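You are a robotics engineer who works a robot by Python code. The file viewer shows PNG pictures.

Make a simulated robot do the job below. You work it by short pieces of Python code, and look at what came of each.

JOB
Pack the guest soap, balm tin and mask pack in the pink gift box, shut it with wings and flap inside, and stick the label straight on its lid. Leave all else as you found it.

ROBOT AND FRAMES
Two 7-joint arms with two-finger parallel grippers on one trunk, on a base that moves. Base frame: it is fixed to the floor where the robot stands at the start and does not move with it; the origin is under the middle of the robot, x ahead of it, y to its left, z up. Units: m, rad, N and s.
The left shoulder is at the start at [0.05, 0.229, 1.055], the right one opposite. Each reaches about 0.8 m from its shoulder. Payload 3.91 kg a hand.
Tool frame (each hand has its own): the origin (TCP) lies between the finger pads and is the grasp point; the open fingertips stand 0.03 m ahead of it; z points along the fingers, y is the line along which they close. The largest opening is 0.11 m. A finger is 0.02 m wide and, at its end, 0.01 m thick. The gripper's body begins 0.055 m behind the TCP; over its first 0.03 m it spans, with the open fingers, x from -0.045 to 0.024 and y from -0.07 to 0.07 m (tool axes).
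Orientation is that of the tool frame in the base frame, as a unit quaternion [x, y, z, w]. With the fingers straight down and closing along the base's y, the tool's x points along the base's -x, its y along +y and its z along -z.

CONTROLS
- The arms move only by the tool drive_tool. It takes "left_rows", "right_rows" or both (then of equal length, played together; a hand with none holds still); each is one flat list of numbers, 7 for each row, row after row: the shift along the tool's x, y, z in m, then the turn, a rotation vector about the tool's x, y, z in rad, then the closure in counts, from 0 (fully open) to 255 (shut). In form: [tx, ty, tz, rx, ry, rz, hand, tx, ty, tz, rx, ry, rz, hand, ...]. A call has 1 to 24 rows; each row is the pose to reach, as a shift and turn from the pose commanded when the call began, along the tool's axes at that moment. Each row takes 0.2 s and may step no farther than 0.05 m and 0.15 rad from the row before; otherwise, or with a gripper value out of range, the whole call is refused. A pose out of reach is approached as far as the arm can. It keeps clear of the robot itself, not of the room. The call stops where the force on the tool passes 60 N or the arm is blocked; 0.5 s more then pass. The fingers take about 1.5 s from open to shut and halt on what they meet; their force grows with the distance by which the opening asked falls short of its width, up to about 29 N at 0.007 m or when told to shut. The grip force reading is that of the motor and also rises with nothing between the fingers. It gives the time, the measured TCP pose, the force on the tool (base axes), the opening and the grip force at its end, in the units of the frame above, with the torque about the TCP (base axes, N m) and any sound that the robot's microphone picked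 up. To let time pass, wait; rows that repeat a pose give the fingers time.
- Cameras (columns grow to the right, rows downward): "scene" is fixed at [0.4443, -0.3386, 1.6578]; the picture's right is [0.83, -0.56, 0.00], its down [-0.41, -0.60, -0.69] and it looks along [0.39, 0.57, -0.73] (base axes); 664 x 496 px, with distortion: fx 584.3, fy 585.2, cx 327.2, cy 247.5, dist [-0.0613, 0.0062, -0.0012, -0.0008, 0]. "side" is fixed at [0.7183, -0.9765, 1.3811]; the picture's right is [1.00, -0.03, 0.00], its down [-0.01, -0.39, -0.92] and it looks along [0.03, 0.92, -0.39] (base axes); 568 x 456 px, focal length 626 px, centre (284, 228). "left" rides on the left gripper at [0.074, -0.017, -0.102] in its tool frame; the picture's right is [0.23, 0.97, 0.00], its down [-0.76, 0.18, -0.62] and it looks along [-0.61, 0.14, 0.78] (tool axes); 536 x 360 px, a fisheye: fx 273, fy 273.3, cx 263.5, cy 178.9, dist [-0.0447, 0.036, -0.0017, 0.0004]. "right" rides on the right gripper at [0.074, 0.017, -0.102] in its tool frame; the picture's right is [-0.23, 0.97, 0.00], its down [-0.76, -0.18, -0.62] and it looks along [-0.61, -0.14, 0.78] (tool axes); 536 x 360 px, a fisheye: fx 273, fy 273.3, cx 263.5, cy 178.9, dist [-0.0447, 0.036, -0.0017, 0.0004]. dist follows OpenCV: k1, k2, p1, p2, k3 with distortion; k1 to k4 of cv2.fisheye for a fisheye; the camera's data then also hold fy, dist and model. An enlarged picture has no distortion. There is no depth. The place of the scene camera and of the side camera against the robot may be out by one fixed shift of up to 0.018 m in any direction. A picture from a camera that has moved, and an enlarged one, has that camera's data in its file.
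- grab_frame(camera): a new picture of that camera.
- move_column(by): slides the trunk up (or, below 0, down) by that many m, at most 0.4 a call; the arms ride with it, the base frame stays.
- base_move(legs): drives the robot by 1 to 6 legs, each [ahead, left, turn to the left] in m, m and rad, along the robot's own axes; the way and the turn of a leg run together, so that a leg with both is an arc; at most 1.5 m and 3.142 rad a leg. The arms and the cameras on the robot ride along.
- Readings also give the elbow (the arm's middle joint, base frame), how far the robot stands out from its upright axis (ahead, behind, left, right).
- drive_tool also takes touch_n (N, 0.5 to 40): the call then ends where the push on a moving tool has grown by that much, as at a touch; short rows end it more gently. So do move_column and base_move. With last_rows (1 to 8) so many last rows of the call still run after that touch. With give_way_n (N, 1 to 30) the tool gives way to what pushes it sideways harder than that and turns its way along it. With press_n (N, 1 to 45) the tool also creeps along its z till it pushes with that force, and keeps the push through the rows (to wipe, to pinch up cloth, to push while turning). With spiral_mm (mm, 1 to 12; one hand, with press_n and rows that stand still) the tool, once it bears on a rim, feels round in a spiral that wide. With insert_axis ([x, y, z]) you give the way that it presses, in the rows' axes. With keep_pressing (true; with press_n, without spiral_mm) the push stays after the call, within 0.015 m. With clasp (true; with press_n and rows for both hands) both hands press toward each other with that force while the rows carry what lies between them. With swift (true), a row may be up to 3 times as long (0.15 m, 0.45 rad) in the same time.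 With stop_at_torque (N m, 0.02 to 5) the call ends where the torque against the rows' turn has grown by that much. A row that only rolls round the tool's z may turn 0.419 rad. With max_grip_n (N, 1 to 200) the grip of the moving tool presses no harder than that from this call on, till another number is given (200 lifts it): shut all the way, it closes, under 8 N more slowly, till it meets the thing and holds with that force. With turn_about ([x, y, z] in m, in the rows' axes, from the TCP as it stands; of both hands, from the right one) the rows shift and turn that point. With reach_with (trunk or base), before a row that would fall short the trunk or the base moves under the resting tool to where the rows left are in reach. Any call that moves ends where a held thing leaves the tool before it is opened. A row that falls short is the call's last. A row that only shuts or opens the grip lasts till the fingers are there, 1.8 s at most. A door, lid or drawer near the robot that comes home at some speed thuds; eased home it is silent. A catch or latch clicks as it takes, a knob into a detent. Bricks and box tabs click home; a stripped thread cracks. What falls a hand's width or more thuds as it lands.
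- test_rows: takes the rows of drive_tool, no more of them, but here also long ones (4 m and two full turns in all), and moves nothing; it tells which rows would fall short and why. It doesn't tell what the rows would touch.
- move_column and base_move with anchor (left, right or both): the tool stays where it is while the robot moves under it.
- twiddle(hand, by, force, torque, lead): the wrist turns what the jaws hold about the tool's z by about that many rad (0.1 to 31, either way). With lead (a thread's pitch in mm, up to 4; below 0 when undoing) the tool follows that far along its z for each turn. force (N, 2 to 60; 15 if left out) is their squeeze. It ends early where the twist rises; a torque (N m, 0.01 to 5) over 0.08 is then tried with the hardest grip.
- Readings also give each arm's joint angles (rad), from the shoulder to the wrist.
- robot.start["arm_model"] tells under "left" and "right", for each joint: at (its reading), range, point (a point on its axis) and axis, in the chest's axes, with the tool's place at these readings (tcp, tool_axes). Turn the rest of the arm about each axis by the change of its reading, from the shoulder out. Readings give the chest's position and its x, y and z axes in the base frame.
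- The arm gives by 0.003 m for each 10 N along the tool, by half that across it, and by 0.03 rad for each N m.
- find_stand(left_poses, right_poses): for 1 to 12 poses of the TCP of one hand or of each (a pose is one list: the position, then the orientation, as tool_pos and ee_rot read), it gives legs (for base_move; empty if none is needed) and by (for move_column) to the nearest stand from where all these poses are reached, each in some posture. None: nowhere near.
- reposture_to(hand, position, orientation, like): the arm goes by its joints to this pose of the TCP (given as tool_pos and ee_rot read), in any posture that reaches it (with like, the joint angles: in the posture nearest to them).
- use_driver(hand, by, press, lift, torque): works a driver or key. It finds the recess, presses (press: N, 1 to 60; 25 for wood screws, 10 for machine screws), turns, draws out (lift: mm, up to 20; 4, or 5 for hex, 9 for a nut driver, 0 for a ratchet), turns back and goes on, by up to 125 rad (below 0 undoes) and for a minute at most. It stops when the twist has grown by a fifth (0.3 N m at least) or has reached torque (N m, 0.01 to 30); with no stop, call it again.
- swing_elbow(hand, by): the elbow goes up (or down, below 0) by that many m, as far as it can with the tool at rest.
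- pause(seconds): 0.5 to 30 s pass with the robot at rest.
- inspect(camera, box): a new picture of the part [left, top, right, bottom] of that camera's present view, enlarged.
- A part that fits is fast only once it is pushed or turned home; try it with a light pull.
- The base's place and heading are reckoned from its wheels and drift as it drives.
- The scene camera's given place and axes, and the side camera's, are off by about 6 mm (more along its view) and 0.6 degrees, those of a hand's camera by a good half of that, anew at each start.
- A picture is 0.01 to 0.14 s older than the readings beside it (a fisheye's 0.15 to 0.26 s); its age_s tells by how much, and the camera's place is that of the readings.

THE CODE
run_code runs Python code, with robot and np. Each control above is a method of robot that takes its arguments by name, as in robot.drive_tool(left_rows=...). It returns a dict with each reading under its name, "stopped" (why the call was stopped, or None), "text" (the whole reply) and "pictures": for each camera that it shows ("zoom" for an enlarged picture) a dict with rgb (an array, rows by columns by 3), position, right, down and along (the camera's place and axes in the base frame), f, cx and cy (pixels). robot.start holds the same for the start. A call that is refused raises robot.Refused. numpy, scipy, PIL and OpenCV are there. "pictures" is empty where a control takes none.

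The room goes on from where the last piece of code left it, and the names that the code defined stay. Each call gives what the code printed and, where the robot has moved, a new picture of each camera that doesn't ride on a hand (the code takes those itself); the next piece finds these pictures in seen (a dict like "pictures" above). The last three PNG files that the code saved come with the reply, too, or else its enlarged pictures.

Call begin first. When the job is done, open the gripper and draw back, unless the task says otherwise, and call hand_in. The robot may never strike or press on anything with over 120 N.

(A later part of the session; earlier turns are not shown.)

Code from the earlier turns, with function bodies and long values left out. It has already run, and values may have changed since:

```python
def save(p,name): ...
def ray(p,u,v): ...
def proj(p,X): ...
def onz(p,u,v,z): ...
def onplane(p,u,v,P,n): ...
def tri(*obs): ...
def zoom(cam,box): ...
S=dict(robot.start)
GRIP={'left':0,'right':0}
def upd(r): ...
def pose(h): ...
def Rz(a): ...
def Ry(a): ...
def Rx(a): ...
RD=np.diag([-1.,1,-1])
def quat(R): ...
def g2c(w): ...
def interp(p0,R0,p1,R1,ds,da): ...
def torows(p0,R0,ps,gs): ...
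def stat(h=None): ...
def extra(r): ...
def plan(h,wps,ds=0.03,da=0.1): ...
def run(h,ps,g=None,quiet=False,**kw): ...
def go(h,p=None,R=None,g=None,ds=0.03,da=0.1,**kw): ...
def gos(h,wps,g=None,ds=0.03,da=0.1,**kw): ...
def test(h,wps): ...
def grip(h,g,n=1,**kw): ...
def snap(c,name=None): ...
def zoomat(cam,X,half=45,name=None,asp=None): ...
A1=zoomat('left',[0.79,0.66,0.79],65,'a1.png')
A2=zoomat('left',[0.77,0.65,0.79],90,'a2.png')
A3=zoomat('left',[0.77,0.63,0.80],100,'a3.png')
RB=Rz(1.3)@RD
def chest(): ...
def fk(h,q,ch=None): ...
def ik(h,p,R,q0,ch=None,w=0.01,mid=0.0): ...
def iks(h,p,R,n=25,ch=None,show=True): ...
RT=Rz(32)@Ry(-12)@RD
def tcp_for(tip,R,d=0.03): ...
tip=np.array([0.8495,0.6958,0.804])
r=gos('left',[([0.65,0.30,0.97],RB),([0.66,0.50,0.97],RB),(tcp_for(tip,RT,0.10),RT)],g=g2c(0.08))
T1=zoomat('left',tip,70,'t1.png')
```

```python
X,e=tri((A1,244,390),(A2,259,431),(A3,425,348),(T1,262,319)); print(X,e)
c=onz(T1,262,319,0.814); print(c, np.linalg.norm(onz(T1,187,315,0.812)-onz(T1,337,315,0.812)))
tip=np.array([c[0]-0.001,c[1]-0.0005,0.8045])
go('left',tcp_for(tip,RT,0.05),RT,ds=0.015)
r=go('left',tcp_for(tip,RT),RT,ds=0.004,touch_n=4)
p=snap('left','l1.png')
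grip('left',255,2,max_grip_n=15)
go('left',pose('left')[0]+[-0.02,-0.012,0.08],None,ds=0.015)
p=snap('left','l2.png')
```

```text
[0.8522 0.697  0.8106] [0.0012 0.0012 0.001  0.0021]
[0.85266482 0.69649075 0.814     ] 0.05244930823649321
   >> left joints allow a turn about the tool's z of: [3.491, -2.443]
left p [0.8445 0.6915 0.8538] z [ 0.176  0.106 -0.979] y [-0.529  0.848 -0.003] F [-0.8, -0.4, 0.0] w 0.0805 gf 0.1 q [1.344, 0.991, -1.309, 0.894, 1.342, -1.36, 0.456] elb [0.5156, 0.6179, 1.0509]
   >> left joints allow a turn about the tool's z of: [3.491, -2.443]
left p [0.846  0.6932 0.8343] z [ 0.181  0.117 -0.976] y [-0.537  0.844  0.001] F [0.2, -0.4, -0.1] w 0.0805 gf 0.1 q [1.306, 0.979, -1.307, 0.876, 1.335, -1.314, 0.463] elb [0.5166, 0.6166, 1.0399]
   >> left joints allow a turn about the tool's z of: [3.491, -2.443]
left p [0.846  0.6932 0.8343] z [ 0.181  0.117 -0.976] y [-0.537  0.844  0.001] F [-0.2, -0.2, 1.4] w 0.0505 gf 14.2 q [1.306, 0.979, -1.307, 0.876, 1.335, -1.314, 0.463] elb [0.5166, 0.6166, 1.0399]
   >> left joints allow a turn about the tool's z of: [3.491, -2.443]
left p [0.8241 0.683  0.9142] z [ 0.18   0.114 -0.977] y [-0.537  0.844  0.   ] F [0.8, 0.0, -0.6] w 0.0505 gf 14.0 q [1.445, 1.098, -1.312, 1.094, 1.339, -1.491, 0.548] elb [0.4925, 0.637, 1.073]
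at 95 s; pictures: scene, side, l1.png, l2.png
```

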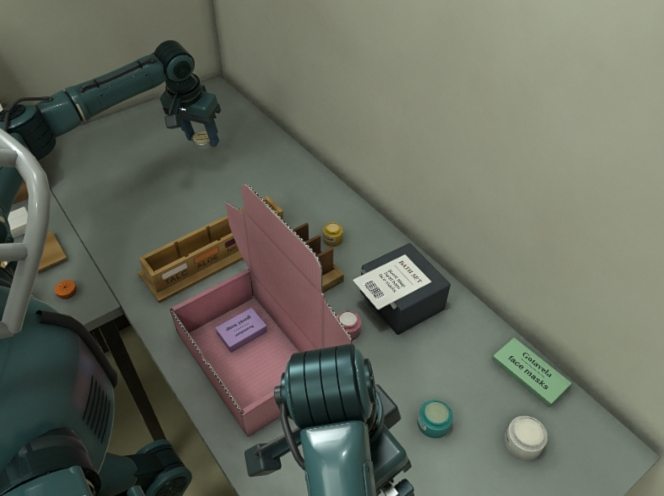

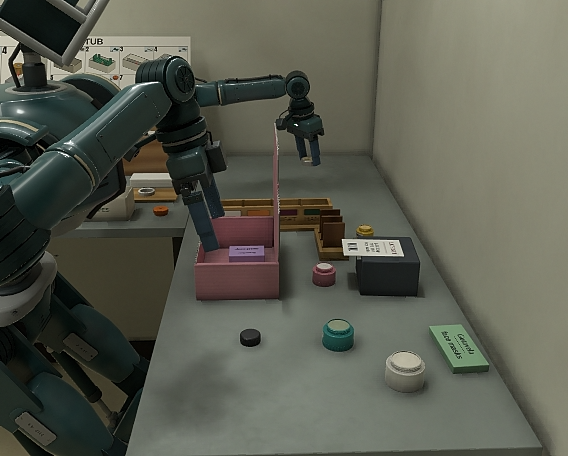

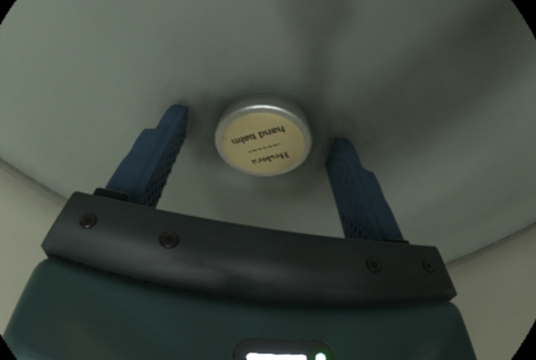

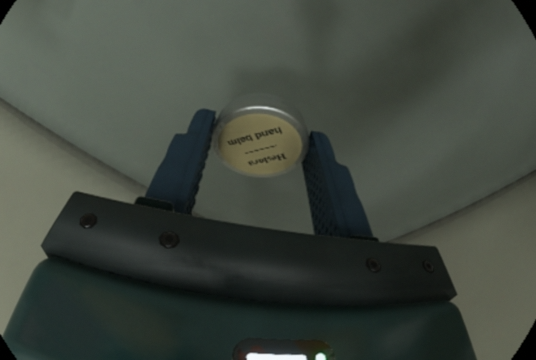

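```python
RT2=Rz(30)@Ry(-9)@RD
tip=np.array([0.631,0.187,0.807])
w=[([0.66,0.54,0.97],RT2),([0.63,0.30,0.97],RT2),(tcp_for(tip,RT2)+[0,0,0.11],RT2)]
t=test('left',w+[(tcp_for(tip,RT2),RT2)])
r=gos('left',w,ds=0.025)
if not r['stopped']:
    r=go('left',tcp_for(tip,RT2)+[0,0,0.03],RT2,ds=0.015)
    p=snap('left','l1.png')
    r=go('left',tcp_for(tip,RT2)-[0,0,0.008],RT2,ds=0.004,touch_n=3)
p=snap('left','l2.png')
```

```text
every row is in reach
   >> left joints allow a turn about the tool's z of: [5.236, -0.698]
left p [0.6246 0.183  0.9458] z [ 0.132  0.076 -0.988] y [-0.496  0.868  0.001] F [-0.3, 0.2, 0.4] w 0.0505 gf 14.1 q [1.662, 0.384, -1.496, 2.107, 1.578, -1.716, 2.238] elb [0.6277, 0.4647, 1.1165]
   >> left joints allow a turn about the tool's z of: [5.236, -0.873]
left p [0.6275 0.1857 0.867 ] z [ 0.135  0.082 -0.987] y [-0.504  0.864  0.003] F [0.1, 0.0, -0.6] w 0.0505 gf 13.9 q [1.518, 0.389, -1.639, 2.107, 1.361, -1.623, 2.248] elb [0.625, 0.4666, 1.0708]
   >> left joints allow a turn about the tool's z of: [5.236, -0.873] | stopped in row 9 (left hand): the force on the tool changed by as much as was asked; the commanded pose now lies on the row's line, as far along as the tool got
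STOPPED stopped in row 9 (left hand): the force on the tool changed by as much as was asked; the commanded pose now lies on the row's line, as far along as the tool got
left p [0.6287 0.1837 0.8373] z [ 0.134  0.077 -0.988] y [-0.502  0.865 -0.   ] F [0.0, -0.3, 0.0] w 0.0505 gf 14.0 q [1.468, 0.387, -1.7, 2.086, 1.281, -1.573, 2.244] elb [0.6267, 0.4666, 1.0578]
at 104 s; pictures: scene, side, l1.png, l2.png
```

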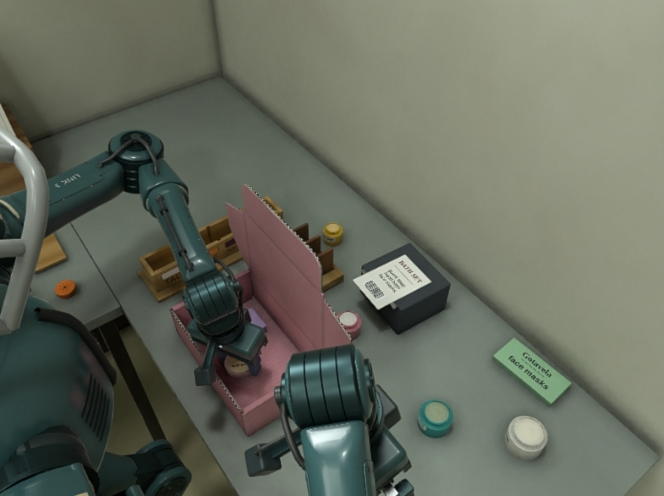

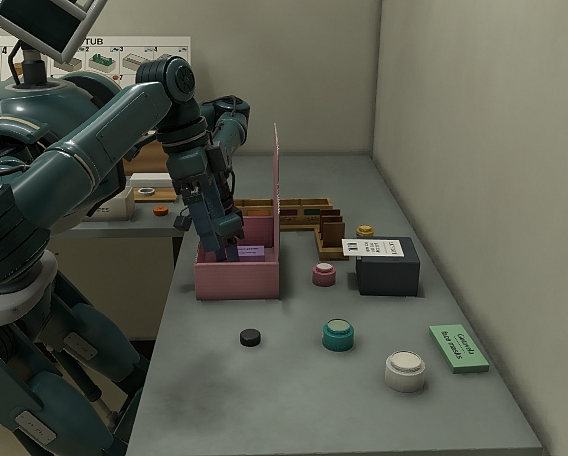

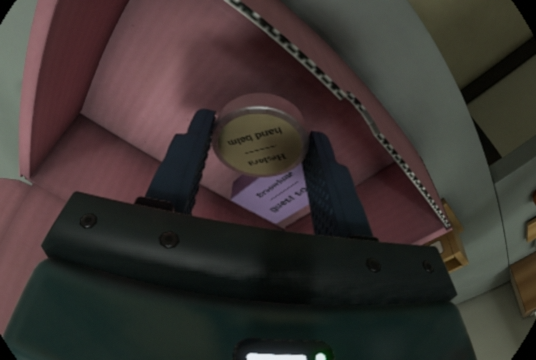

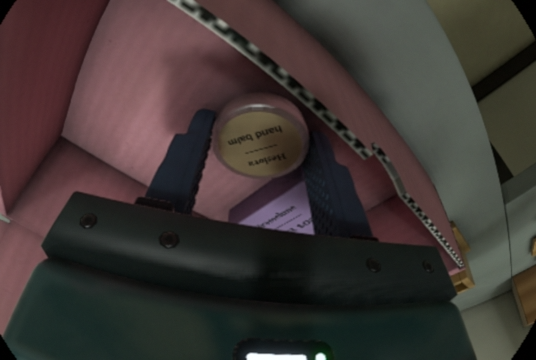

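```python
grip('left',g2c(0.061),2)
go('left',pose('left')[0]+[-0.005,0,0.12],None,ds=0.015)
B3=snap('left','l1.png')
gos('left',[([0.60,0.33,1.0],Rz(0)@Ry(-15)@RD),([0.60,0.46,1.02],Rz(-10)@Ry(-20)@RD)],g=0)
RM=Ry(-20)@RD
t=test('right',[([0.75,-0.13,1.0],RM),([0.92,-0.11,0.95],RM)])
r=gos('right',[([0.75,-0.13,1.0],RM),([0.90,-0.11,0.96],RM)])
M1=snap('right','r1.png')
```

```text
>> left joints allow a turn about the tool's z of: [5.236, -0.873]
left p [0.6287 0.1838 0.8372] z [ 0.133  0.081 -0.988] y [-0.499  0.867  0.004] F [0.6, 0.4, 1.2] w 0.0615 gf 0.1 q [1.468, 0.387, -1.7, 2.086, 1.281, -1.571, 2.239] elb [0.6263, 0.4661, 1.0561]
   >> left joints allow a turn about the tool's z of: [5.236, -0.698]
left p [0.6232 0.185  0.9583] z [ 0.136  0.079 -0.988] y [-0.497  0.868  0.002] F [0.1, 0.4, 1.0] w 0.0615 gf 0.0 q [1.658, 0.389, -1.459, 2.114, 1.592, -1.751, 2.238] elb [0.6235, 0.4706, 1.1199]
   >> left joints allow a turn about the tool's z of: [3.665, -2.269]
left p [0.5995 0.4607 1.0191] z [ 0.337 -0.064 -0.939] y [ 0.171  0.985 -0.006] F [0.0, -0.6, 0.0] w 0.1098 gf 0.0 q [1.616, 1.607, -1.134, 2.428, 1.724, -1.606, 0.668] elb [0.3392, 0.6796, 1.0995]
every row is in reach
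   >> right joints allow a turn about the tool's z of: [5.585, -0.524]
right p [ 0.8995 -0.1101  0.9589] z [ 0.339  0.    -0.941] y [-0.002  1.    -0.   ] F [-0.3, 0.3, 0.2] w 0.1102 gf 0.1 q [1.616, 0.691, -1.491, 1.326, -1.768, 1.408, -2.501] elb [0.5847, -0.2699, 1.1029]
at 113 s; pictures: scene, side, l1.png, r1.png
```

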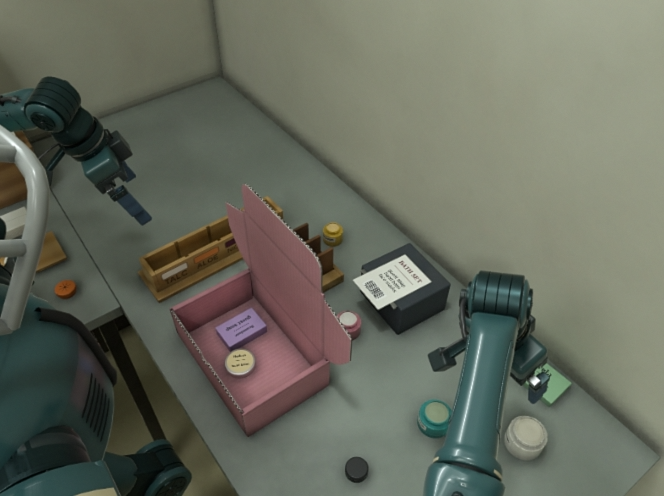

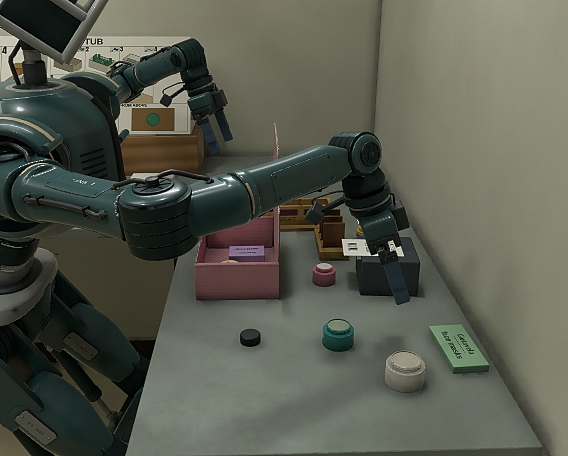

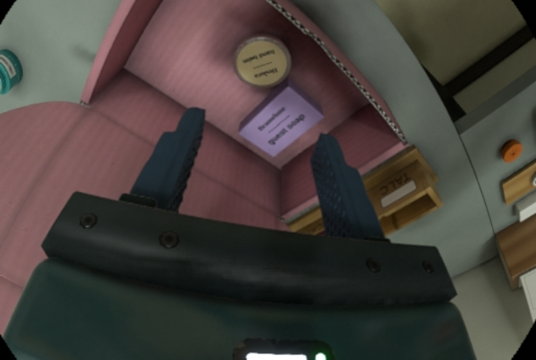

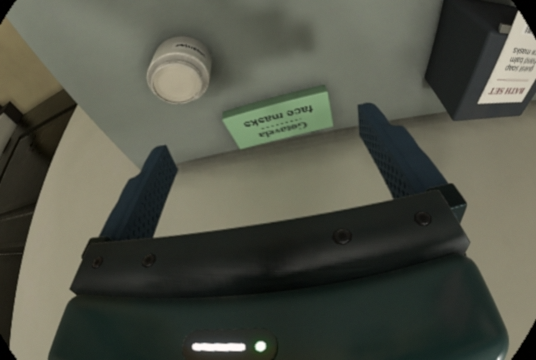

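```python
M1z=zoomat('right',[1.03,-0.11,0.81],80,'r1.png')
RM2=Rz(35)@Ry(-25)@RD
r=go('right',[0.96,-0.16,0.94],RM2)
M2z=zoomat('right',[1.03,-0.10,0.81],90,'r2.png')
zs=zoom('side',[400,290,520,410]); save(zs,'s.png')
```

```text
>> right hand out of reach, approached as far as the arm can: row 4 (row 4: joint 7 at its end (1 is at the shoulder); short by 0.003 m and 0.017 rad) | right joints allow a turn about the tool's z of: [5.934, 0.0]
OFF TARGET [-0.028   0.0223  0.0101]
right p [ 0.932  -0.1377  0.9501] z [ 0.369  0.124 -0.921] y [-0.318  0.948 -0.   ] F [-0.5, 0.5, 0.0] w 0.1102 gf 0.0 q [1.651, 0.7, -1.588, 1.147, -1.578, 1.229, -3.009] elb [0.583, -0.2727, 1.108]
at 114 s; pictures: scene, side, r1.png, r2.png, s.png
```

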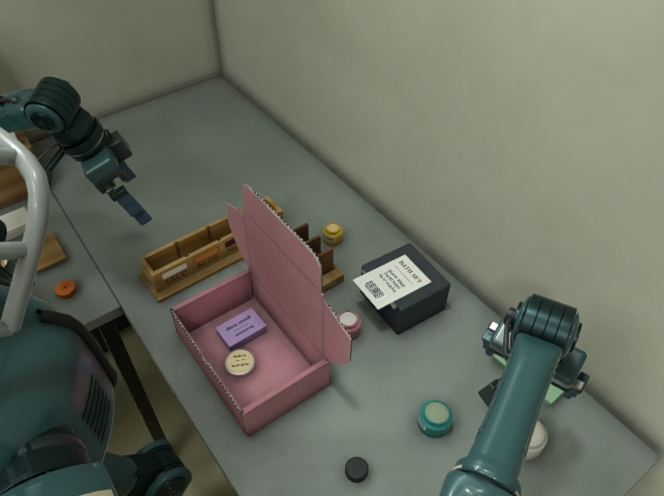

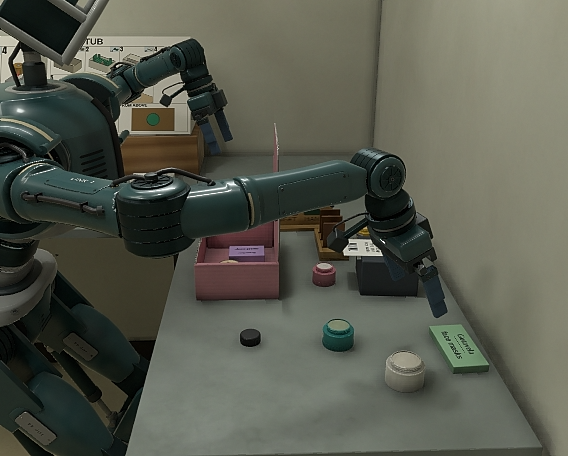

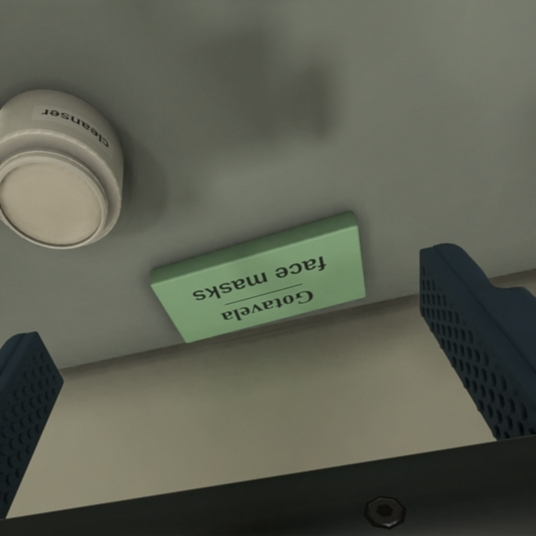

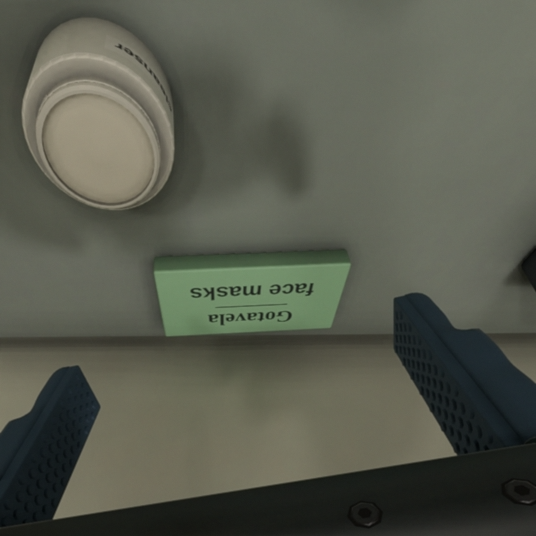

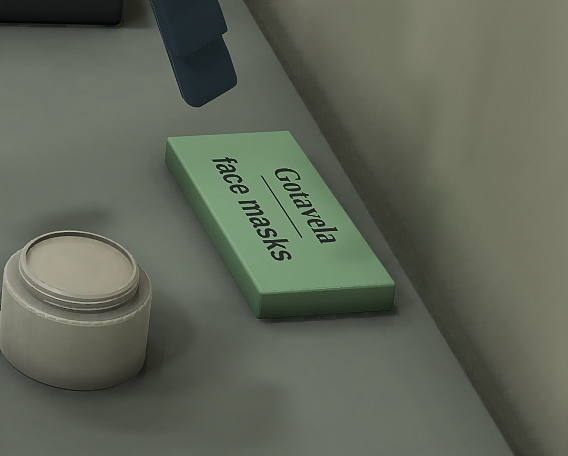

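```python
m1=[(151,284),(358,225),(366,296),(187,343)]; m2=[(154,270),(351,262),(331,327),(165,336)]
for u,v in zip(m1,m2): print(tri((M1z,*u),(M2z,*v)),np.round(onz(M1z,*u,.812),4),np.round(onz(M2z,*v,.812),4))
print('bottom',onz(M2z,346,250,.80),onz(M2z,154,258,.80))
print('edge',[np.round(onz(M2z,*u,.80),4) for u in [(0,338),(150,337),(380,334),(530,334)]],[np.round(onz(M1z,*u,.80),4) for u in [(65,369),(415,294),(530,270)]])
print('white',tri((M1z,52,203),(M2z,98,145)))
zt=0.786
print('side: pack',[np.round(onz(zs,*u,zt+0.012),4) for u in [(166,137),(288,131),(395,285),(261,293)]],'edge',[np.round(onz(zs,*u,zt),4) for u in [(243,5),(330,150),(440,335),(512,452)]])
_run=run
def run(h,ps,g=None,quiet=False,check=True,**kw):
    if check:
        p0,R0=pose(h); st=max(1,int(np.ceil(len(ps)/23))); sub=ps[st-1::st]
        if sub[-1] is not ps[-1]: sub=sub+[ps[-1]]
        t=robot.test_rows(**{h+'_rows':torows(p0,R0,sub,[GRIP[h]]*len(sub))})['text']
        if 'every row is in reach' not in t:
            raise RuntimeError('NOT MOVED: '+t)
    return _run(h,ps,g,quiet,**kw)
```

```text
(array([ 0.997 , -0.1673,  0.8173]), array([0.0001, 0.0001])) [ 1.0019 -0.1691  0.812 ] [ 1.0018 -0.1676  0.812 ]
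(array([ 0.9882, -0.0507,  0.8164]), array([0.0001, 0.0001])) [ 0.9921 -0.0498  0.812 ] [ 0.992  -0.0483  0.812 ]
(array([ 1.043 , -0.0463,  0.8182]), array([0.0003, 0.0003])) [ 1.0497 -0.045   0.812 ] [ 1.0502 -0.0427  0.812 ]
(array([ 1.0554, -0.1631,  0.8165]), array([0., 0.])) [ 1.0608 -0.1646  0.812 ] [ 1.0606 -0.1633  0.812 ]
bottom [ 0.99291457 -0.04846684  0.8       ] [ 1.00314874 -0.16767542  0.8       ]
edge [array([ 1.0771, -0.2815,  0.8   ]), array([ 1.0757, -0.1749,  0.8   ]), array([1.0714, 0.0079, 0.8   ]), array([1.0708, 0.1435, 0.8   ])] [array([ 1.0775, -0.2633,  0.8   ]), array([ 1.0714, -0.01  ,  0.8   ]), array([1.0703, 0.062 , 0.8   ])]
white (array([ 0.9192, -0.1836,  0.8391]), array([0.0005, 0.0005]))
side: pack [array([ 0.9993, -0.0397,  0.798 ]), array([ 1.057 , -0.0362,  0.798 ]), array([ 1.0665, -0.1575,  0.798 ]), array([ 1.0092, -0.1615,  0.798 ])] edge [array([1.0764, 0.1067, 0.786 ]), array([ 1.0787, -0.034 ,  0.786 ]), array([ 1.0806, -0.1757,  0.786 ]), array([ 1.0825, -0.2494,  0.786 ])]
at 114 s; pictures: none, as the robot has not moved
```

```python
RP=Rz(-25)@Ry(-36)@RD
tip=np.array([1.025,-0.080,0.817])
r=gos('right',[([0.94,-0.08,0.93],RP),(tcp_for(tip,RP)+[0,0,0.03],RP)],g=255,ds=0.02)
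grip('right',255,2,max_grip_n=20)
r=go('right',tcp_for(tip,RP)-[0,0,0.01],RP,ds=0.004,touch_n=2.5)
p=snap('right','r1.png'); print('tip',pose('right')[0]+0.03*pose('right')[1][:,2])
zs=zoom('side',[380,270,520,410]); save(zs,'s.png')
```

```text
>> right joints allow a turn about the tool's z of: [5.236, -0.873]
right p [ 1.0099 -0.0732  0.8712] z [ 0.53  -0.247 -0.811] y [0.429 0.903 0.005] F [-0.1, 1.1, 0.3] w 0.0 gf 20.6 q [1.515, 0.253, -1.737, 0.742, -2.03, 1.072, -2.025] elb [0.6379, -0.1493, 1.0696]
   >> right joints allow a turn about the tool's z of: [5.236, -0.873]
right p [ 1.0098 -0.0735  0.8713] z [ 0.53  -0.247 -0.811] y [0.429 0.903 0.005] F [0.3, 0.1, -0.7] w 0.0 gf 20.4 q [1.517, 0.255, -1.738, 0.745, -2.033, 1.07, -2.023] elb [0.6386, -0.1474, 1.0708]
   >> right joints allow a turn about the tool's z of: [5.236, -1.047] | stopped in row 10 (right hand): the force on the tool changed by as much as was asked; the commanded pose now lies on the row's line, as far along as the tool got
STOPPED stopped in row 10 (right hand): the force on the tool changed by as much as was asked; the commanded pose now lies on the row's line, as far along as the tool got
right p [ 1.0072 -0.0716  0.8438] z [ 0.53  -0.248 -0.811] y [ 0.421  0.907 -0.001] F [0.2, 1.2, 0.5] w 0.0 gf 20.2 q [1.475, 0.239, -1.754, 0.723, -2.053, 1.03, -2.007] elb [0.6381, -0.1416, 1.0559]
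tip [ 1.02310498 -0.07902789  0.81947186]
at 120 s; pictures: scene, side, r1.png, s.png
```

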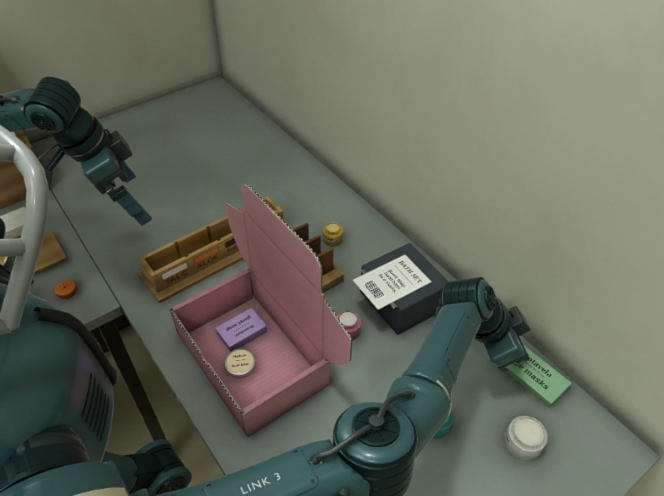

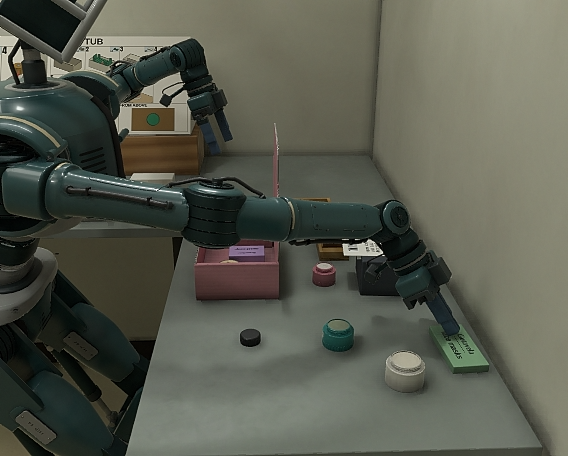

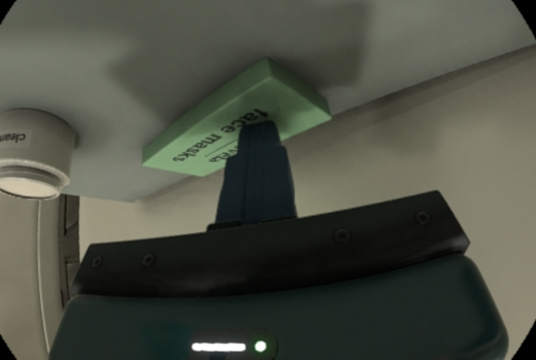

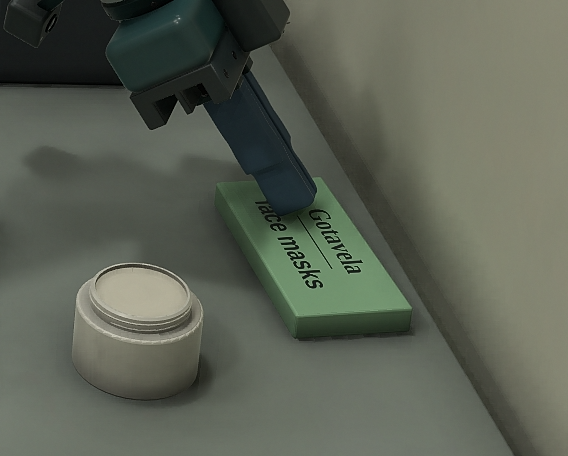

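```python
def tipof(h,d=0.03):
    p,R=pose(h); return p+d*R[:,2]
def tippath(h,wps,ds=0.01,da=0.05,off=(0,0,0.03)):
    p,R=pose(h); off=np.array(off); t=p+R@off; ps=[]
    for w in wps:
        t1=np.array(w[0],float) if w[0] is not None else t
        R1=w[1] if len(w)>1 and w[1] is not None else R
        ps+=[(a-b@off,b) for a,b in interp(t,R,t1,R1,ds,da)]; t,R=t1,R1
    return ps
def dn(h): return [float(x) for x in pose(h)[1].T@np.array([0,0,-1.])]
t0=tipof('right')
ps=[pose('right')]*4+tippath('right',[(t0+[-0.025,0.012,0],Rz(-12)@Ry(-36)@RD)],ds=0.004)
r=run('right',ps,press_n=3,insert_axis=dn('right'))
print(tipof('right'))
p=snap('right','r1.png')
zs=zoom('side',[380,270,520,410]); save(zs,'s.png')
```

```text
>> right joints allow a turn about the tool's z of: [5.411, -1.047]
right p [ 0.9831 -0.0644  0.8437] z [ 0.578 -0.122 -0.807] y [0.207 0.978 0.001] F [1.3, 0.0, 2.1] w 0.0 gf 20.4 q [1.496, 0.412, -1.768, 1.035, -2.075, 0.962, -2.07] elb [0.626, -0.1945, 1.0628]
[ 1.00044182 -0.0680523   0.81949418]
at 122 s; pictures: scene, side, r1.png, s.png
```

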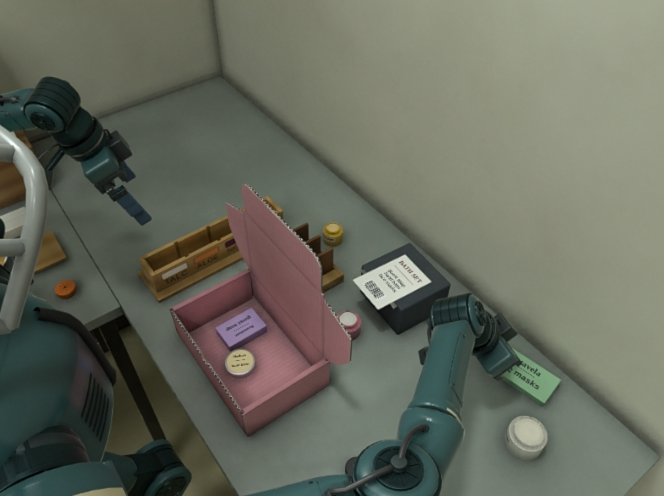

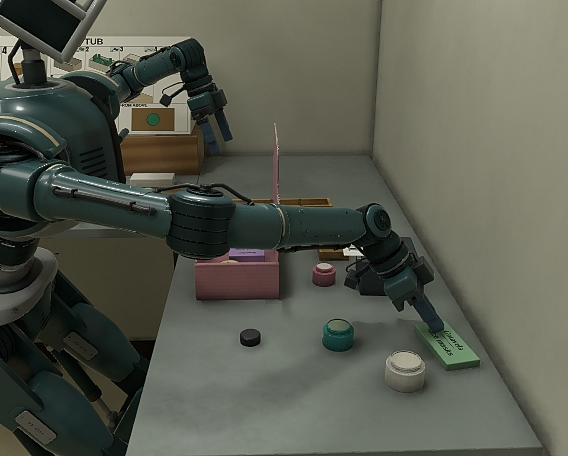

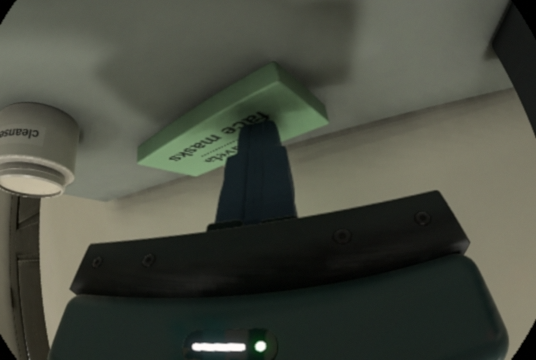

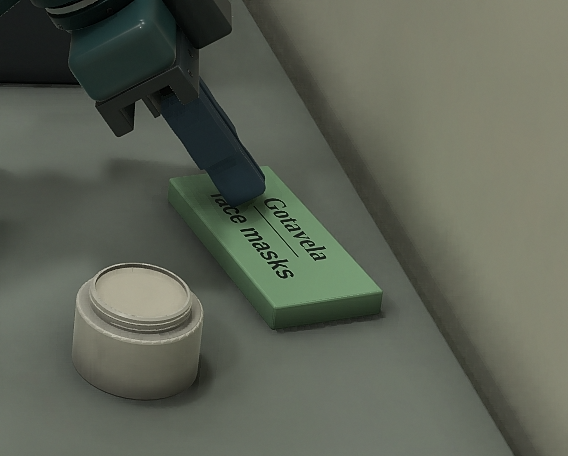

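```python
t0=tipof('right')
ps=tippath('right',[([0.955,-0.035,t0[2]],Rz(8)@Ry(-33)@RD),([0.905,-0.02,t0[2]-0.0005],Rz(22)@Ry(-28)@RD)],ds=0.0052,da=0.06)
print(len(ps))
r=run('right',ps,press_n=3,insert_axis=dn('right'))
print(tipof('right'))
go('right',pose('right')[0]+[0,0,0.03],None,ds=0.01)
go('right',[0.91,-0.04,0.93],Rz(-35)@Ry(-14)@RD,g=g2c(0.09))
M3=snap('right','r1.png')
```

```text
22
   >> right joints allow a turn about the tool's z of: [6.283, -0.349]
right p [ 0.8909 -0.0241  0.8453] z [ 0.435  0.17  -0.884] y [-0.375  0.927 -0.006] F [0.7, -0.5, 0.2] w 0.0 gf 20.2 q [1.529, 0.637, -1.754, 1.454, -1.838, 0.932, -2.595] elb [0.5915, -0.2562, 1.0766]
[ 0.90396103 -0.01900054  0.81877822]
   >> right joints allow a turn about the tool's z of: [5.76, -0.349]
right p [ 0.8895 -0.0247  0.8752] z [ 0.435  0.17  -0.884] y [-0.375  0.927 -0.006] F [-0.4, -0.1, -0.8] w 0.0 gf 20.7 q [1.576, 0.651, -1.73, 1.478, -1.801, 0.988, -2.606] elb [0.5931, -0.2594, 1.0895]
   >> right joints allow a turn about the tool's z of: [4.887, -1.047]
right p [ 0.9111 -0.0381  0.9288] z [ 0.195 -0.135 -0.972] y [0.576 0.817 0.002] F [-0.8, 0.4, -0.3] w 0.0897 gf 0.1 q [1.679, 0.38, -1.698, 1.061, -1.67, 1.475, -1.841] elb [0.6284, -0.1835, 1.1211]
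at 131 s; pictures: scene, side, r1.png
```

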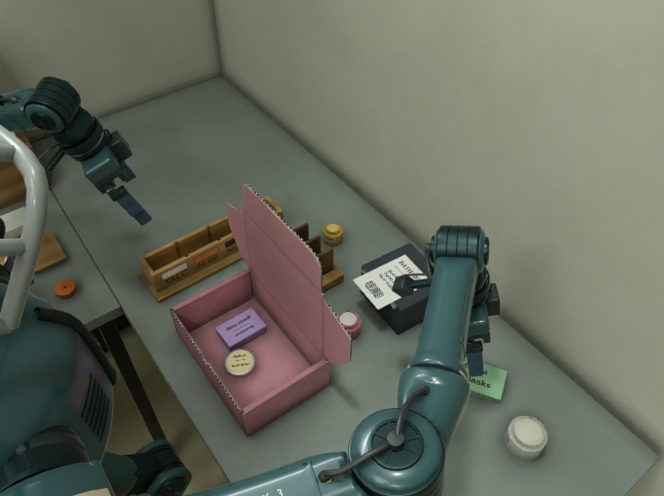

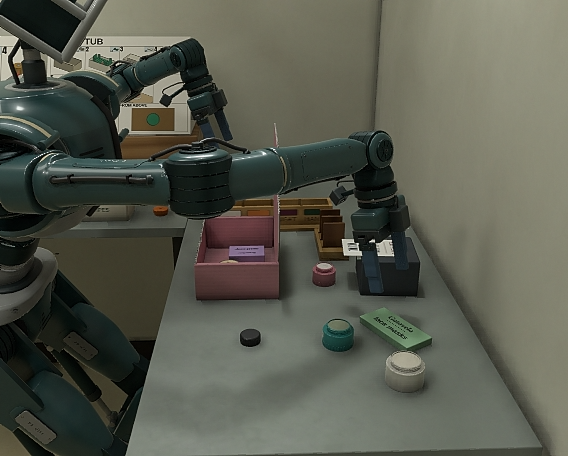

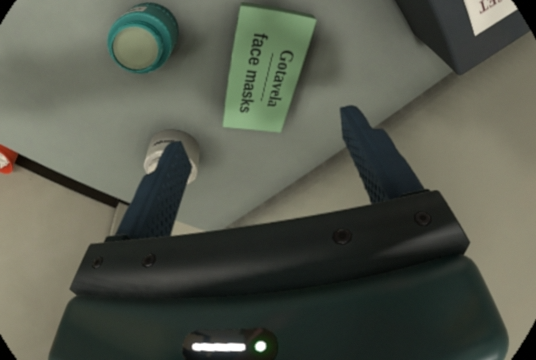

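```python
C=np.array([onz(M3,*u,0.814) for u in [(240,5),(317,17),(281,132),(222,127)]]); print(np.round(C,4))
mc=C.mean(0); d=(C[2]+C[3]-C[0]-C[1]); yaw=np.degrees(np.arctan2(d[1],d[0])); print(mc,yaw)
RG=Rz(yaw)@Ry(-11)@RD
tip=np.array([mc[0],mc[1],0.8045])
r=gos('right',[(tcp_for(tip,RG)+[0,0,0.04],RG)],g=g2c(0.082),ds=0.015)
M4=snap('right','r1.png')
```

```text
[[ 0.8743 -0.0123  0.814 ]
 [ 0.922   0.0185  0.814 ]
 [ 0.9841 -0.0833  0.814 ]
 [ 0.9357 -0.114   0.814 ]]
[ 0.92902081 -0.04776413  0.814     ] -58.753707700732846
   >> right joints allow a turn about the tool's z of: [4.538, -1.396]
right p [ 0.928  -0.0437  0.8742] z [ 0.097 -0.166 -0.981] y [ 0.853  0.522 -0.004] F [-0.2, 0.3, 0.2] w 0.0827 gf 0.0 q [1.571, 0.244, -1.714, 0.771, -1.662, 1.471, -1.58] elb [0.6384, -0.1451, 1.0889]
at 132 s; pictures: scene, side, r1.png
```

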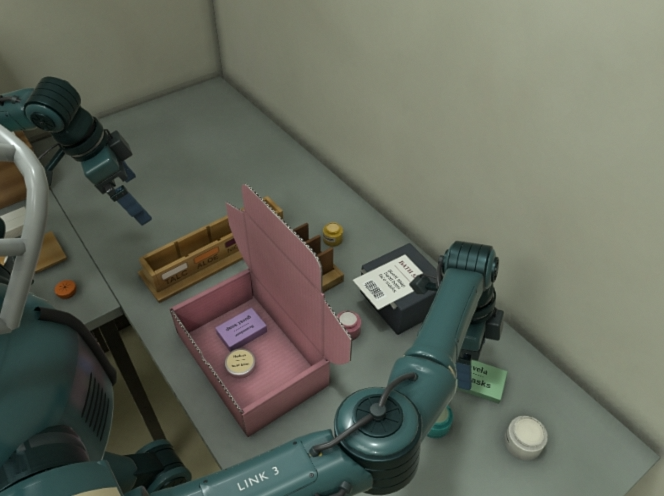

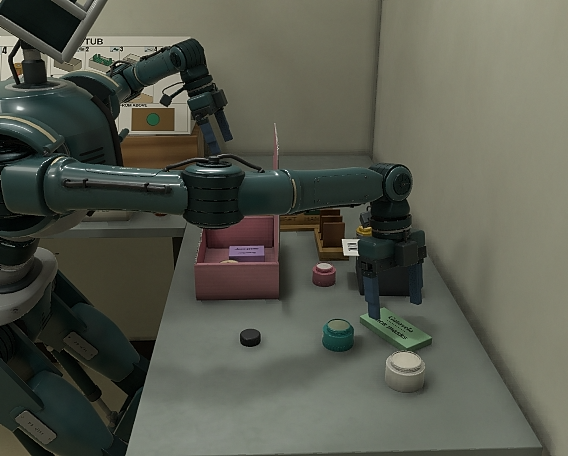

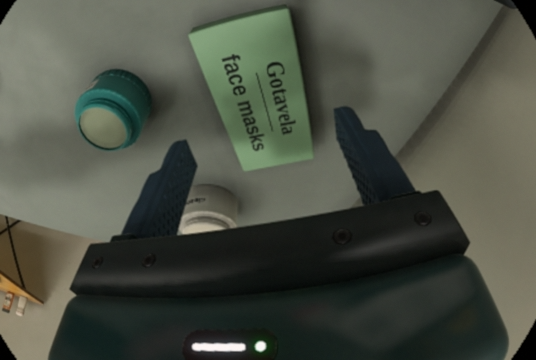

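```python
C=np.array([onz(M4,*u,0.814) for u in [(189,35),(289,7),(313,159),(244,171)]]); 
mc=C.mean(0); d=(C[2]+C[3]-C[0]-C[1]); yaw=np.degrees(np.arctan2(d[1],d[0])); print(mc,yaw)
RG=Rz(yaw)@Ry(-11)@RD
tip=np.array([mc[0],mc[1],0.8045])
r=go('right',tcp_for(tip,RG),RG,ds=0.005,touch_n=4)
grip('right',255,2,max_grip_n=15)
p=snap('right','r1.png')
go('right',pose('right')[0]+[-0.02,0,0.11],None,ds=0.015)
M5=snap('right','r2.png')
```

```text
[ 0.92836043 -0.04821411  0.814     ] -58.87589419857727
   >> right joints allow a turn about the tool's z of: [4.538, -1.396]
right p [ 0.9248 -0.0449  0.8341] z [ 0.101 -0.162 -0.982] y [0.854 0.52  0.002] F [0.6, -0.9, 0.2] w 0.0827 gf 0.0 q [1.506, 0.241, -1.728, 0.766, -1.684, 1.401, -1.56] elb [0.6391, -0.1459, 1.0691]
   >> right joints allow a turn about the tool's z of: [4.538, -1.396]
right p [ 0.9251 -0.0432  0.8347] z [ 0.102 -0.16  -0.982] y [0.854 0.52  0.004] F [-0.3, 0.6, 0.0] w 0.0574 gf 12.9 q [1.508, 0.243, -1.728, 0.768, -1.684, 1.403, -1.56] elb [0.6367, -0.1429, 1.0677]
   >> right joints allow a turn about the tool's z of: [4.363, -1.396]
right p [ 0.9016 -0.0451  0.9453] z [ 0.102 -0.16  -0.982] y [0.854 0.52  0.004] F [0.5, -0.6, -0.3] w 0.0574 gf 12.6 q [1.695, 0.347, -1.677, 0.988, -1.63, 1.593, -1.485] elb [0.6319, -0.1776, 1.1251]
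at 138 s; pictures: scene, side, r1.png, r2.png
```

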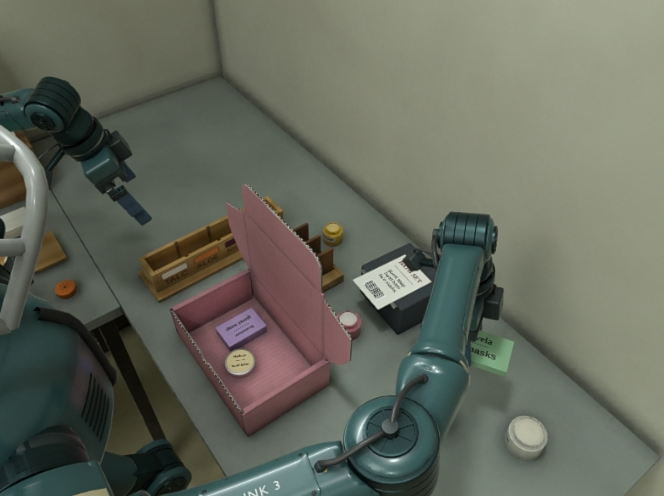

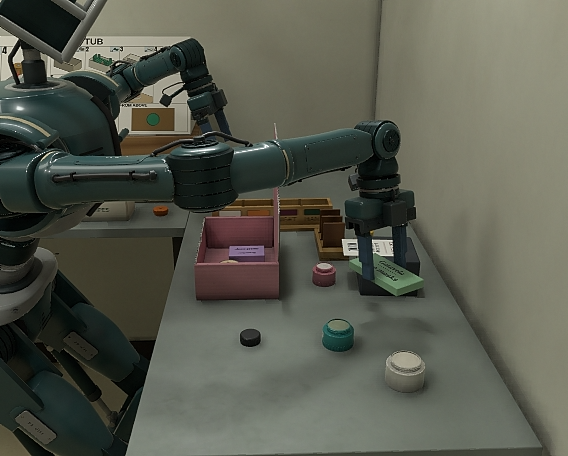

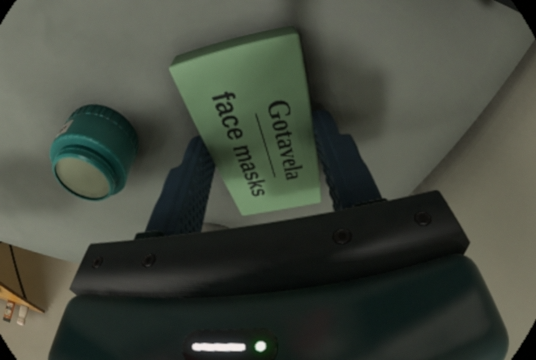

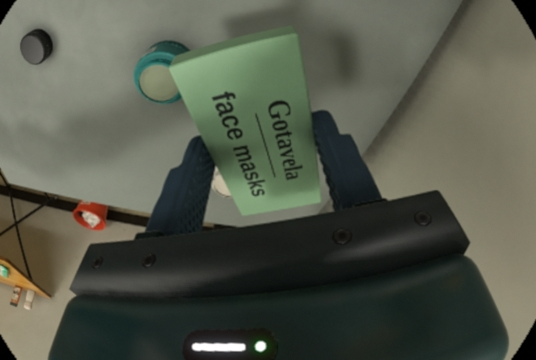

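```python
print('tin',onz(B3,262,62,0.818),'floor corners',onz(B3,123,68,0.804),onz(B3,281,168,0.804))
RG2=Rz(1.3)@Ry(-11)@RD
tip=np.array([0.659,0.127,0.8085])
w=[([0.80,-0.15,0.97],Rz(-30)@Ry(-11)@RD),([0.63,-0.12,0.97],RG2),([0.635,0.127,0.97],RG2),(tcp_for(tip,RG2)+[0,0,0.10],RG2)]
t=test('right',w+[(tcp_for(tip,RG2),RG2)])
if 'every' in t['text']:
    r=gos('right',w,ds=0.025)
    M6=snap('right','r1.png')
```

```text
tin [0.63095247 0.18344397 0.818     ] floor corners [0.73177756 0.07756964 0.804     ] [0.72302967 0.29977907 0.804     ]
every row is in reach
   >> right joints allow a turn about the tool's z of: [4.538, -1.396]
   >> right joints allow a turn about the tool's z of: [4.538, -1.396]
right p [0.653  0.1258 0.9373] z [ 0.191  0.    -0.982] y [-0.024  1.    -0.004] F [-0.6, -0.5, -0.3] w 0.0574 gf 12.8 q [1.772, 0.34, -1.66, 2.026, -1.6, 1.489, -1.478] elb [0.6292, -0.1743, 1.1521]
at 144 s; pictures: scene, side, r1.png
```

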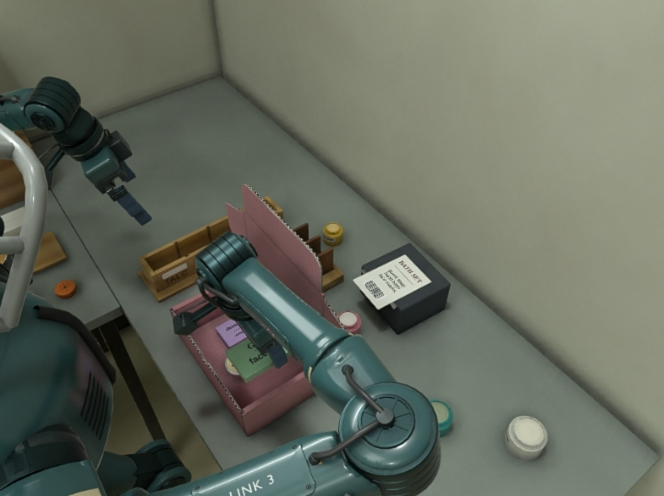

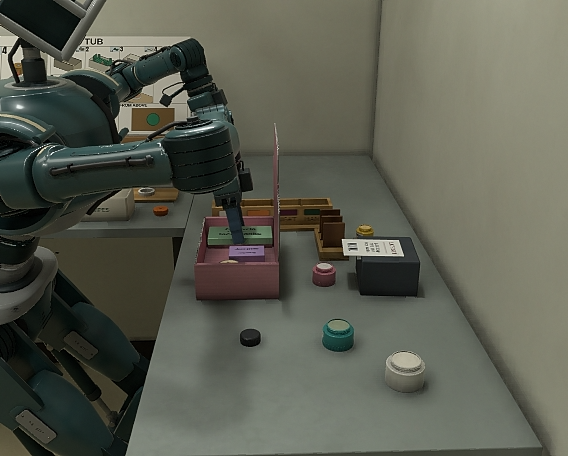

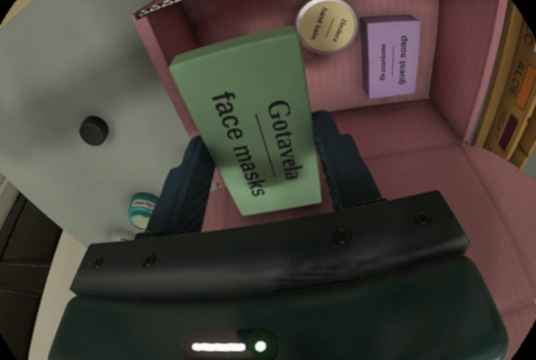

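```python
print('tin',onz(M6,327,26,0.818),'floor BL',onz(M6,430,99,0.804),'FR top',onz(M6,133,14,0.879),'BL top',onz(M6,467,145,0.879))
zt=tipof('right')[2]+0.009
C=np.array([onz(M6,*u,zt) for u in [(170,68),(297,32),(321,203),(243,215)]]); print(np.round(C,4),C.mean(0),tipof('right'))
tip=np.array([0.662,0.1235,0.8085])
r=go('right',tcp_for(tip,RG2)+[0,0,0.035],RG2,ds=0.008,touch_n=3)
M7=snap('right','r1.png')
```

```text
tin [0.63197841 0.18453927 0.818     ] floor BL [0.72656675 0.3011403  0.804     ] FR top [0.57645162 0.07175533 0.879     ] BL top [0.72590323 0.30342152 0.879     ]
[[0.6017 0.0956 0.9169]
 [0.599  0.151  0.9169]
 [0.718  0.1535 0.9169]
 [0.718  0.0981 0.9169]] [0.65917069 0.12452662 0.91685336] [0.65873544 0.12580943 0.90785336]
   >> right joints allow a turn about the tool's z of: [4.712, -1.571]
right p [0.6574 0.1238 0.8733] z [ 0.191  0.002 -0.982] y [-0.024  1.    -0.002] F [0.2, 0.5, -1.8] w 0.0574 gf 12.8 q [1.66, 0.332, -1.768, 2.018, -1.761, 1.405, -1.454] elb [0.6327, -0.1736, 1.1166]
at 147 s; pictures: scene, side, r1.png
```

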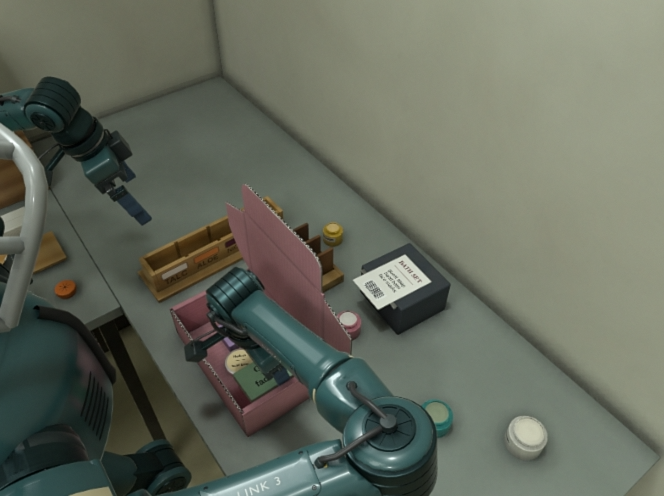

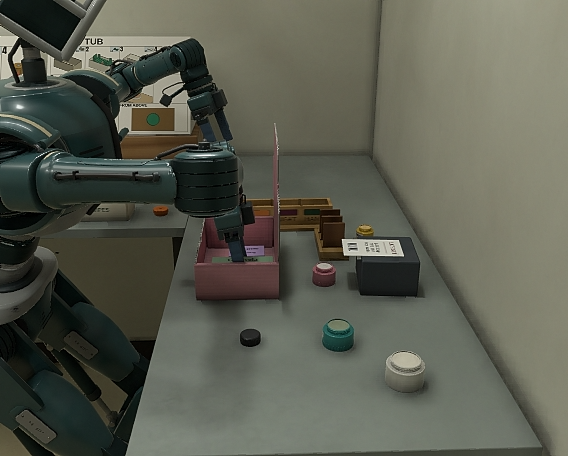

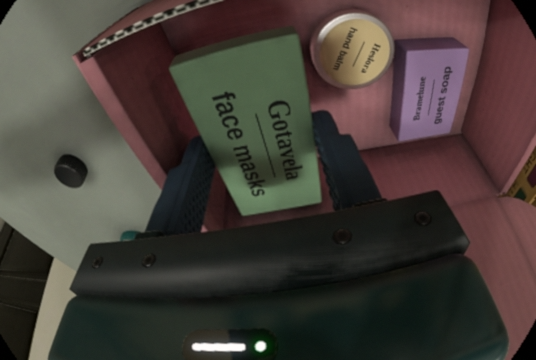

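```python
tip=np.array([0.663,0.1265,0.8085])
r=go('right',tcp_for(tip,RG2)+[0,0,0.025],RG2,ds=0.004,touch_n=3)
r=go('right',tcp_for(tip,RG2)-[0,0,0.008],RG2,ds=0.004,touch_n=3)
M7=snap('right','r1.png')
if pose('right')[0][2]<0.843:
    grip('right',g2c(0.064),2)
    go('right',pose('right')[0]+[-0.012,0,0.13],None,ds=0.012)
    M8=snap('right','r2.png')
```

```text
>> right joints allow a turn about the tool's z of: [4.712, -1.571]
right p [0.6568 0.127  0.8639] z [ 0.189  0.01  -0.982] y [-0.023  1.     0.006] F [0.2, -0.4, -1.0] w 0.0574 gf 13.1 q [1.639, 0.326, -1.782, 2.007, -1.785, 1.386, -1.45] elb [0.6304, -0.17, 1.1117]
   >> right joints allow a turn about the tool's z of: [4.712, -1.571] | stopped in row 9 (right hand): the force on the tool changed by as much as was asked; the commanded pose now lies on the row's line, as far along as the tool got
STOPPED stopped in row 9 (right hand): the force on the tool changed by as much as was asked; the commanded pose now lies on the row's line, as far along as the tool got
right p [0.6574 0.1269 0.8378] z [ 0.191  0.008 -0.982] y [-0.022  1.     0.004] F [-0.4, 0.1, 0.3] w 0.0574 gf 13.1 q [1.623, 0.314, -1.847, 1.993, -1.827, 1.332, -1.435] elb [0.6374, -0.1668, 1.1017]
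   >> right joints allow a turn about the tool's z of: [4.712, -1.571]
right p [0.6581 0.1261 0.8371] z [ 0.191  0.008 -0.982] y [-0.022  1.     0.004] F [-0.3, 0.5, 0.0] w 0.0642 gf 0.0 q [1.623, 0.311, -1.845, 1.99, -1.827, 1.333, -1.436] elb [0.6308, -0.1646, 1.102]
   >> right joints allow a turn about the tool's z of: [4.538, -1.396]
right p [0.6472 0.1256 0.9694] z [ 0.191  0.008 -0.982] y [-0.022  1.     0.004] F [-0.2, -0.4, -0.7] w 0.0642 gf 0.1 q [1.836, 0.349, -1.609, 2.03, -1.515, 1.52, -1.485] elb [0.6201, -0.175, 1.1695]
at 154 s; pictures: scene, side, r1.png, r2.png
```

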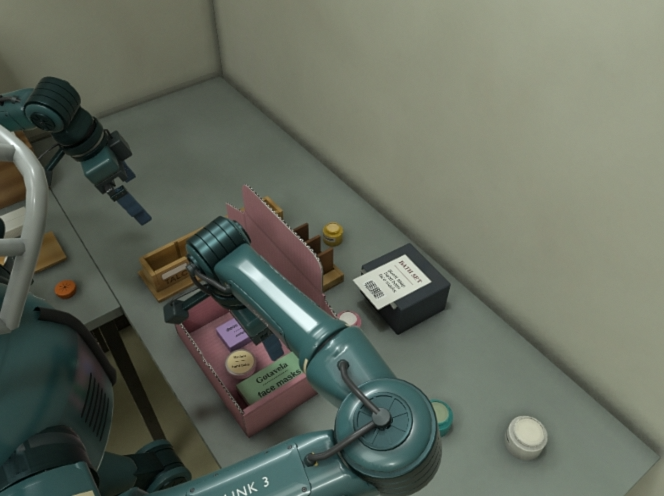

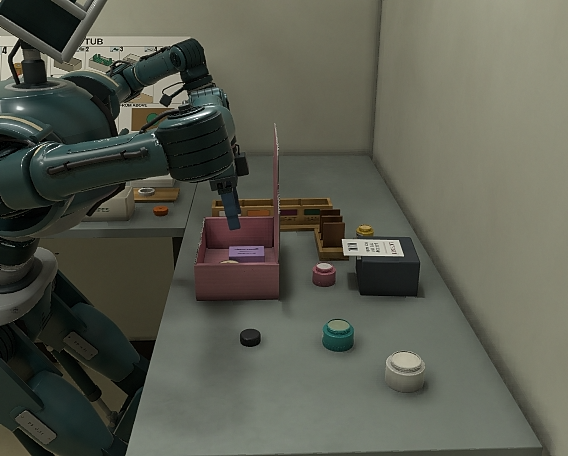

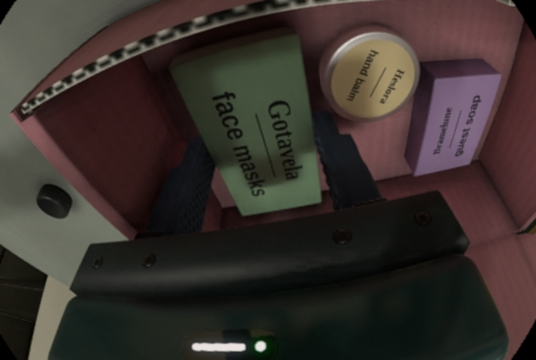

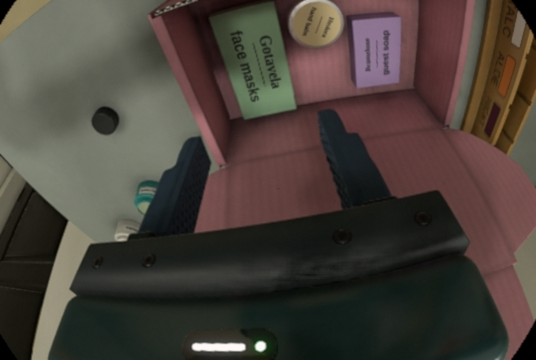

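```python
go('right',[0.62,0.05,1.04],Ry(-20)@RD,g=0)
r=upd(robot.base_move(legs=[[-0.12,0.04,0.0]])); extra(r); print(S['robot x, y, heading'],S['chest position'])
r=go('right',[0.60,0.15,1.06],Ry(-42)@RD)
N1=snap('right','r1.png')
zs=zoom('scene',[200,165,380,385]); save(zs,'s.png')
```

```text
>> right joints allow a turn about the tool's z of: [4.538, -1.571]
right p [0.6186 0.0505 1.038 ] z [ 0.344 -0.006 -0.939] y [-0.001  1.    -0.006] F [0.9, -0.6, -0.1] w 0.1097 gf 0.2 q [2.016, 0.602, -1.496, 2.283, -1.426, 1.621, -1.457] elb [0.5737, -0.2471, 1.2075]
[0.1629, 0.1823, 0.002] [0.1641, 0.1799, 1.0902]
   >> right joints allow a turn about the tool's z of: [4.538, -1.571]
right p [0.5999 0.1496 1.0616] z [ 0.668 -0.    -0.744] y [-0.003  1.    -0.003] F [-0.1, -0.6, 0.1] w 0.1097 gf 0.0 q [2.019, 0.398, -1.607, 2.068, -1.869, 1.569, -1.47] elb [0.4797, -0.1481, 1.2165]
at 158 s; pictures: scene, side, r1.png, s.png
```

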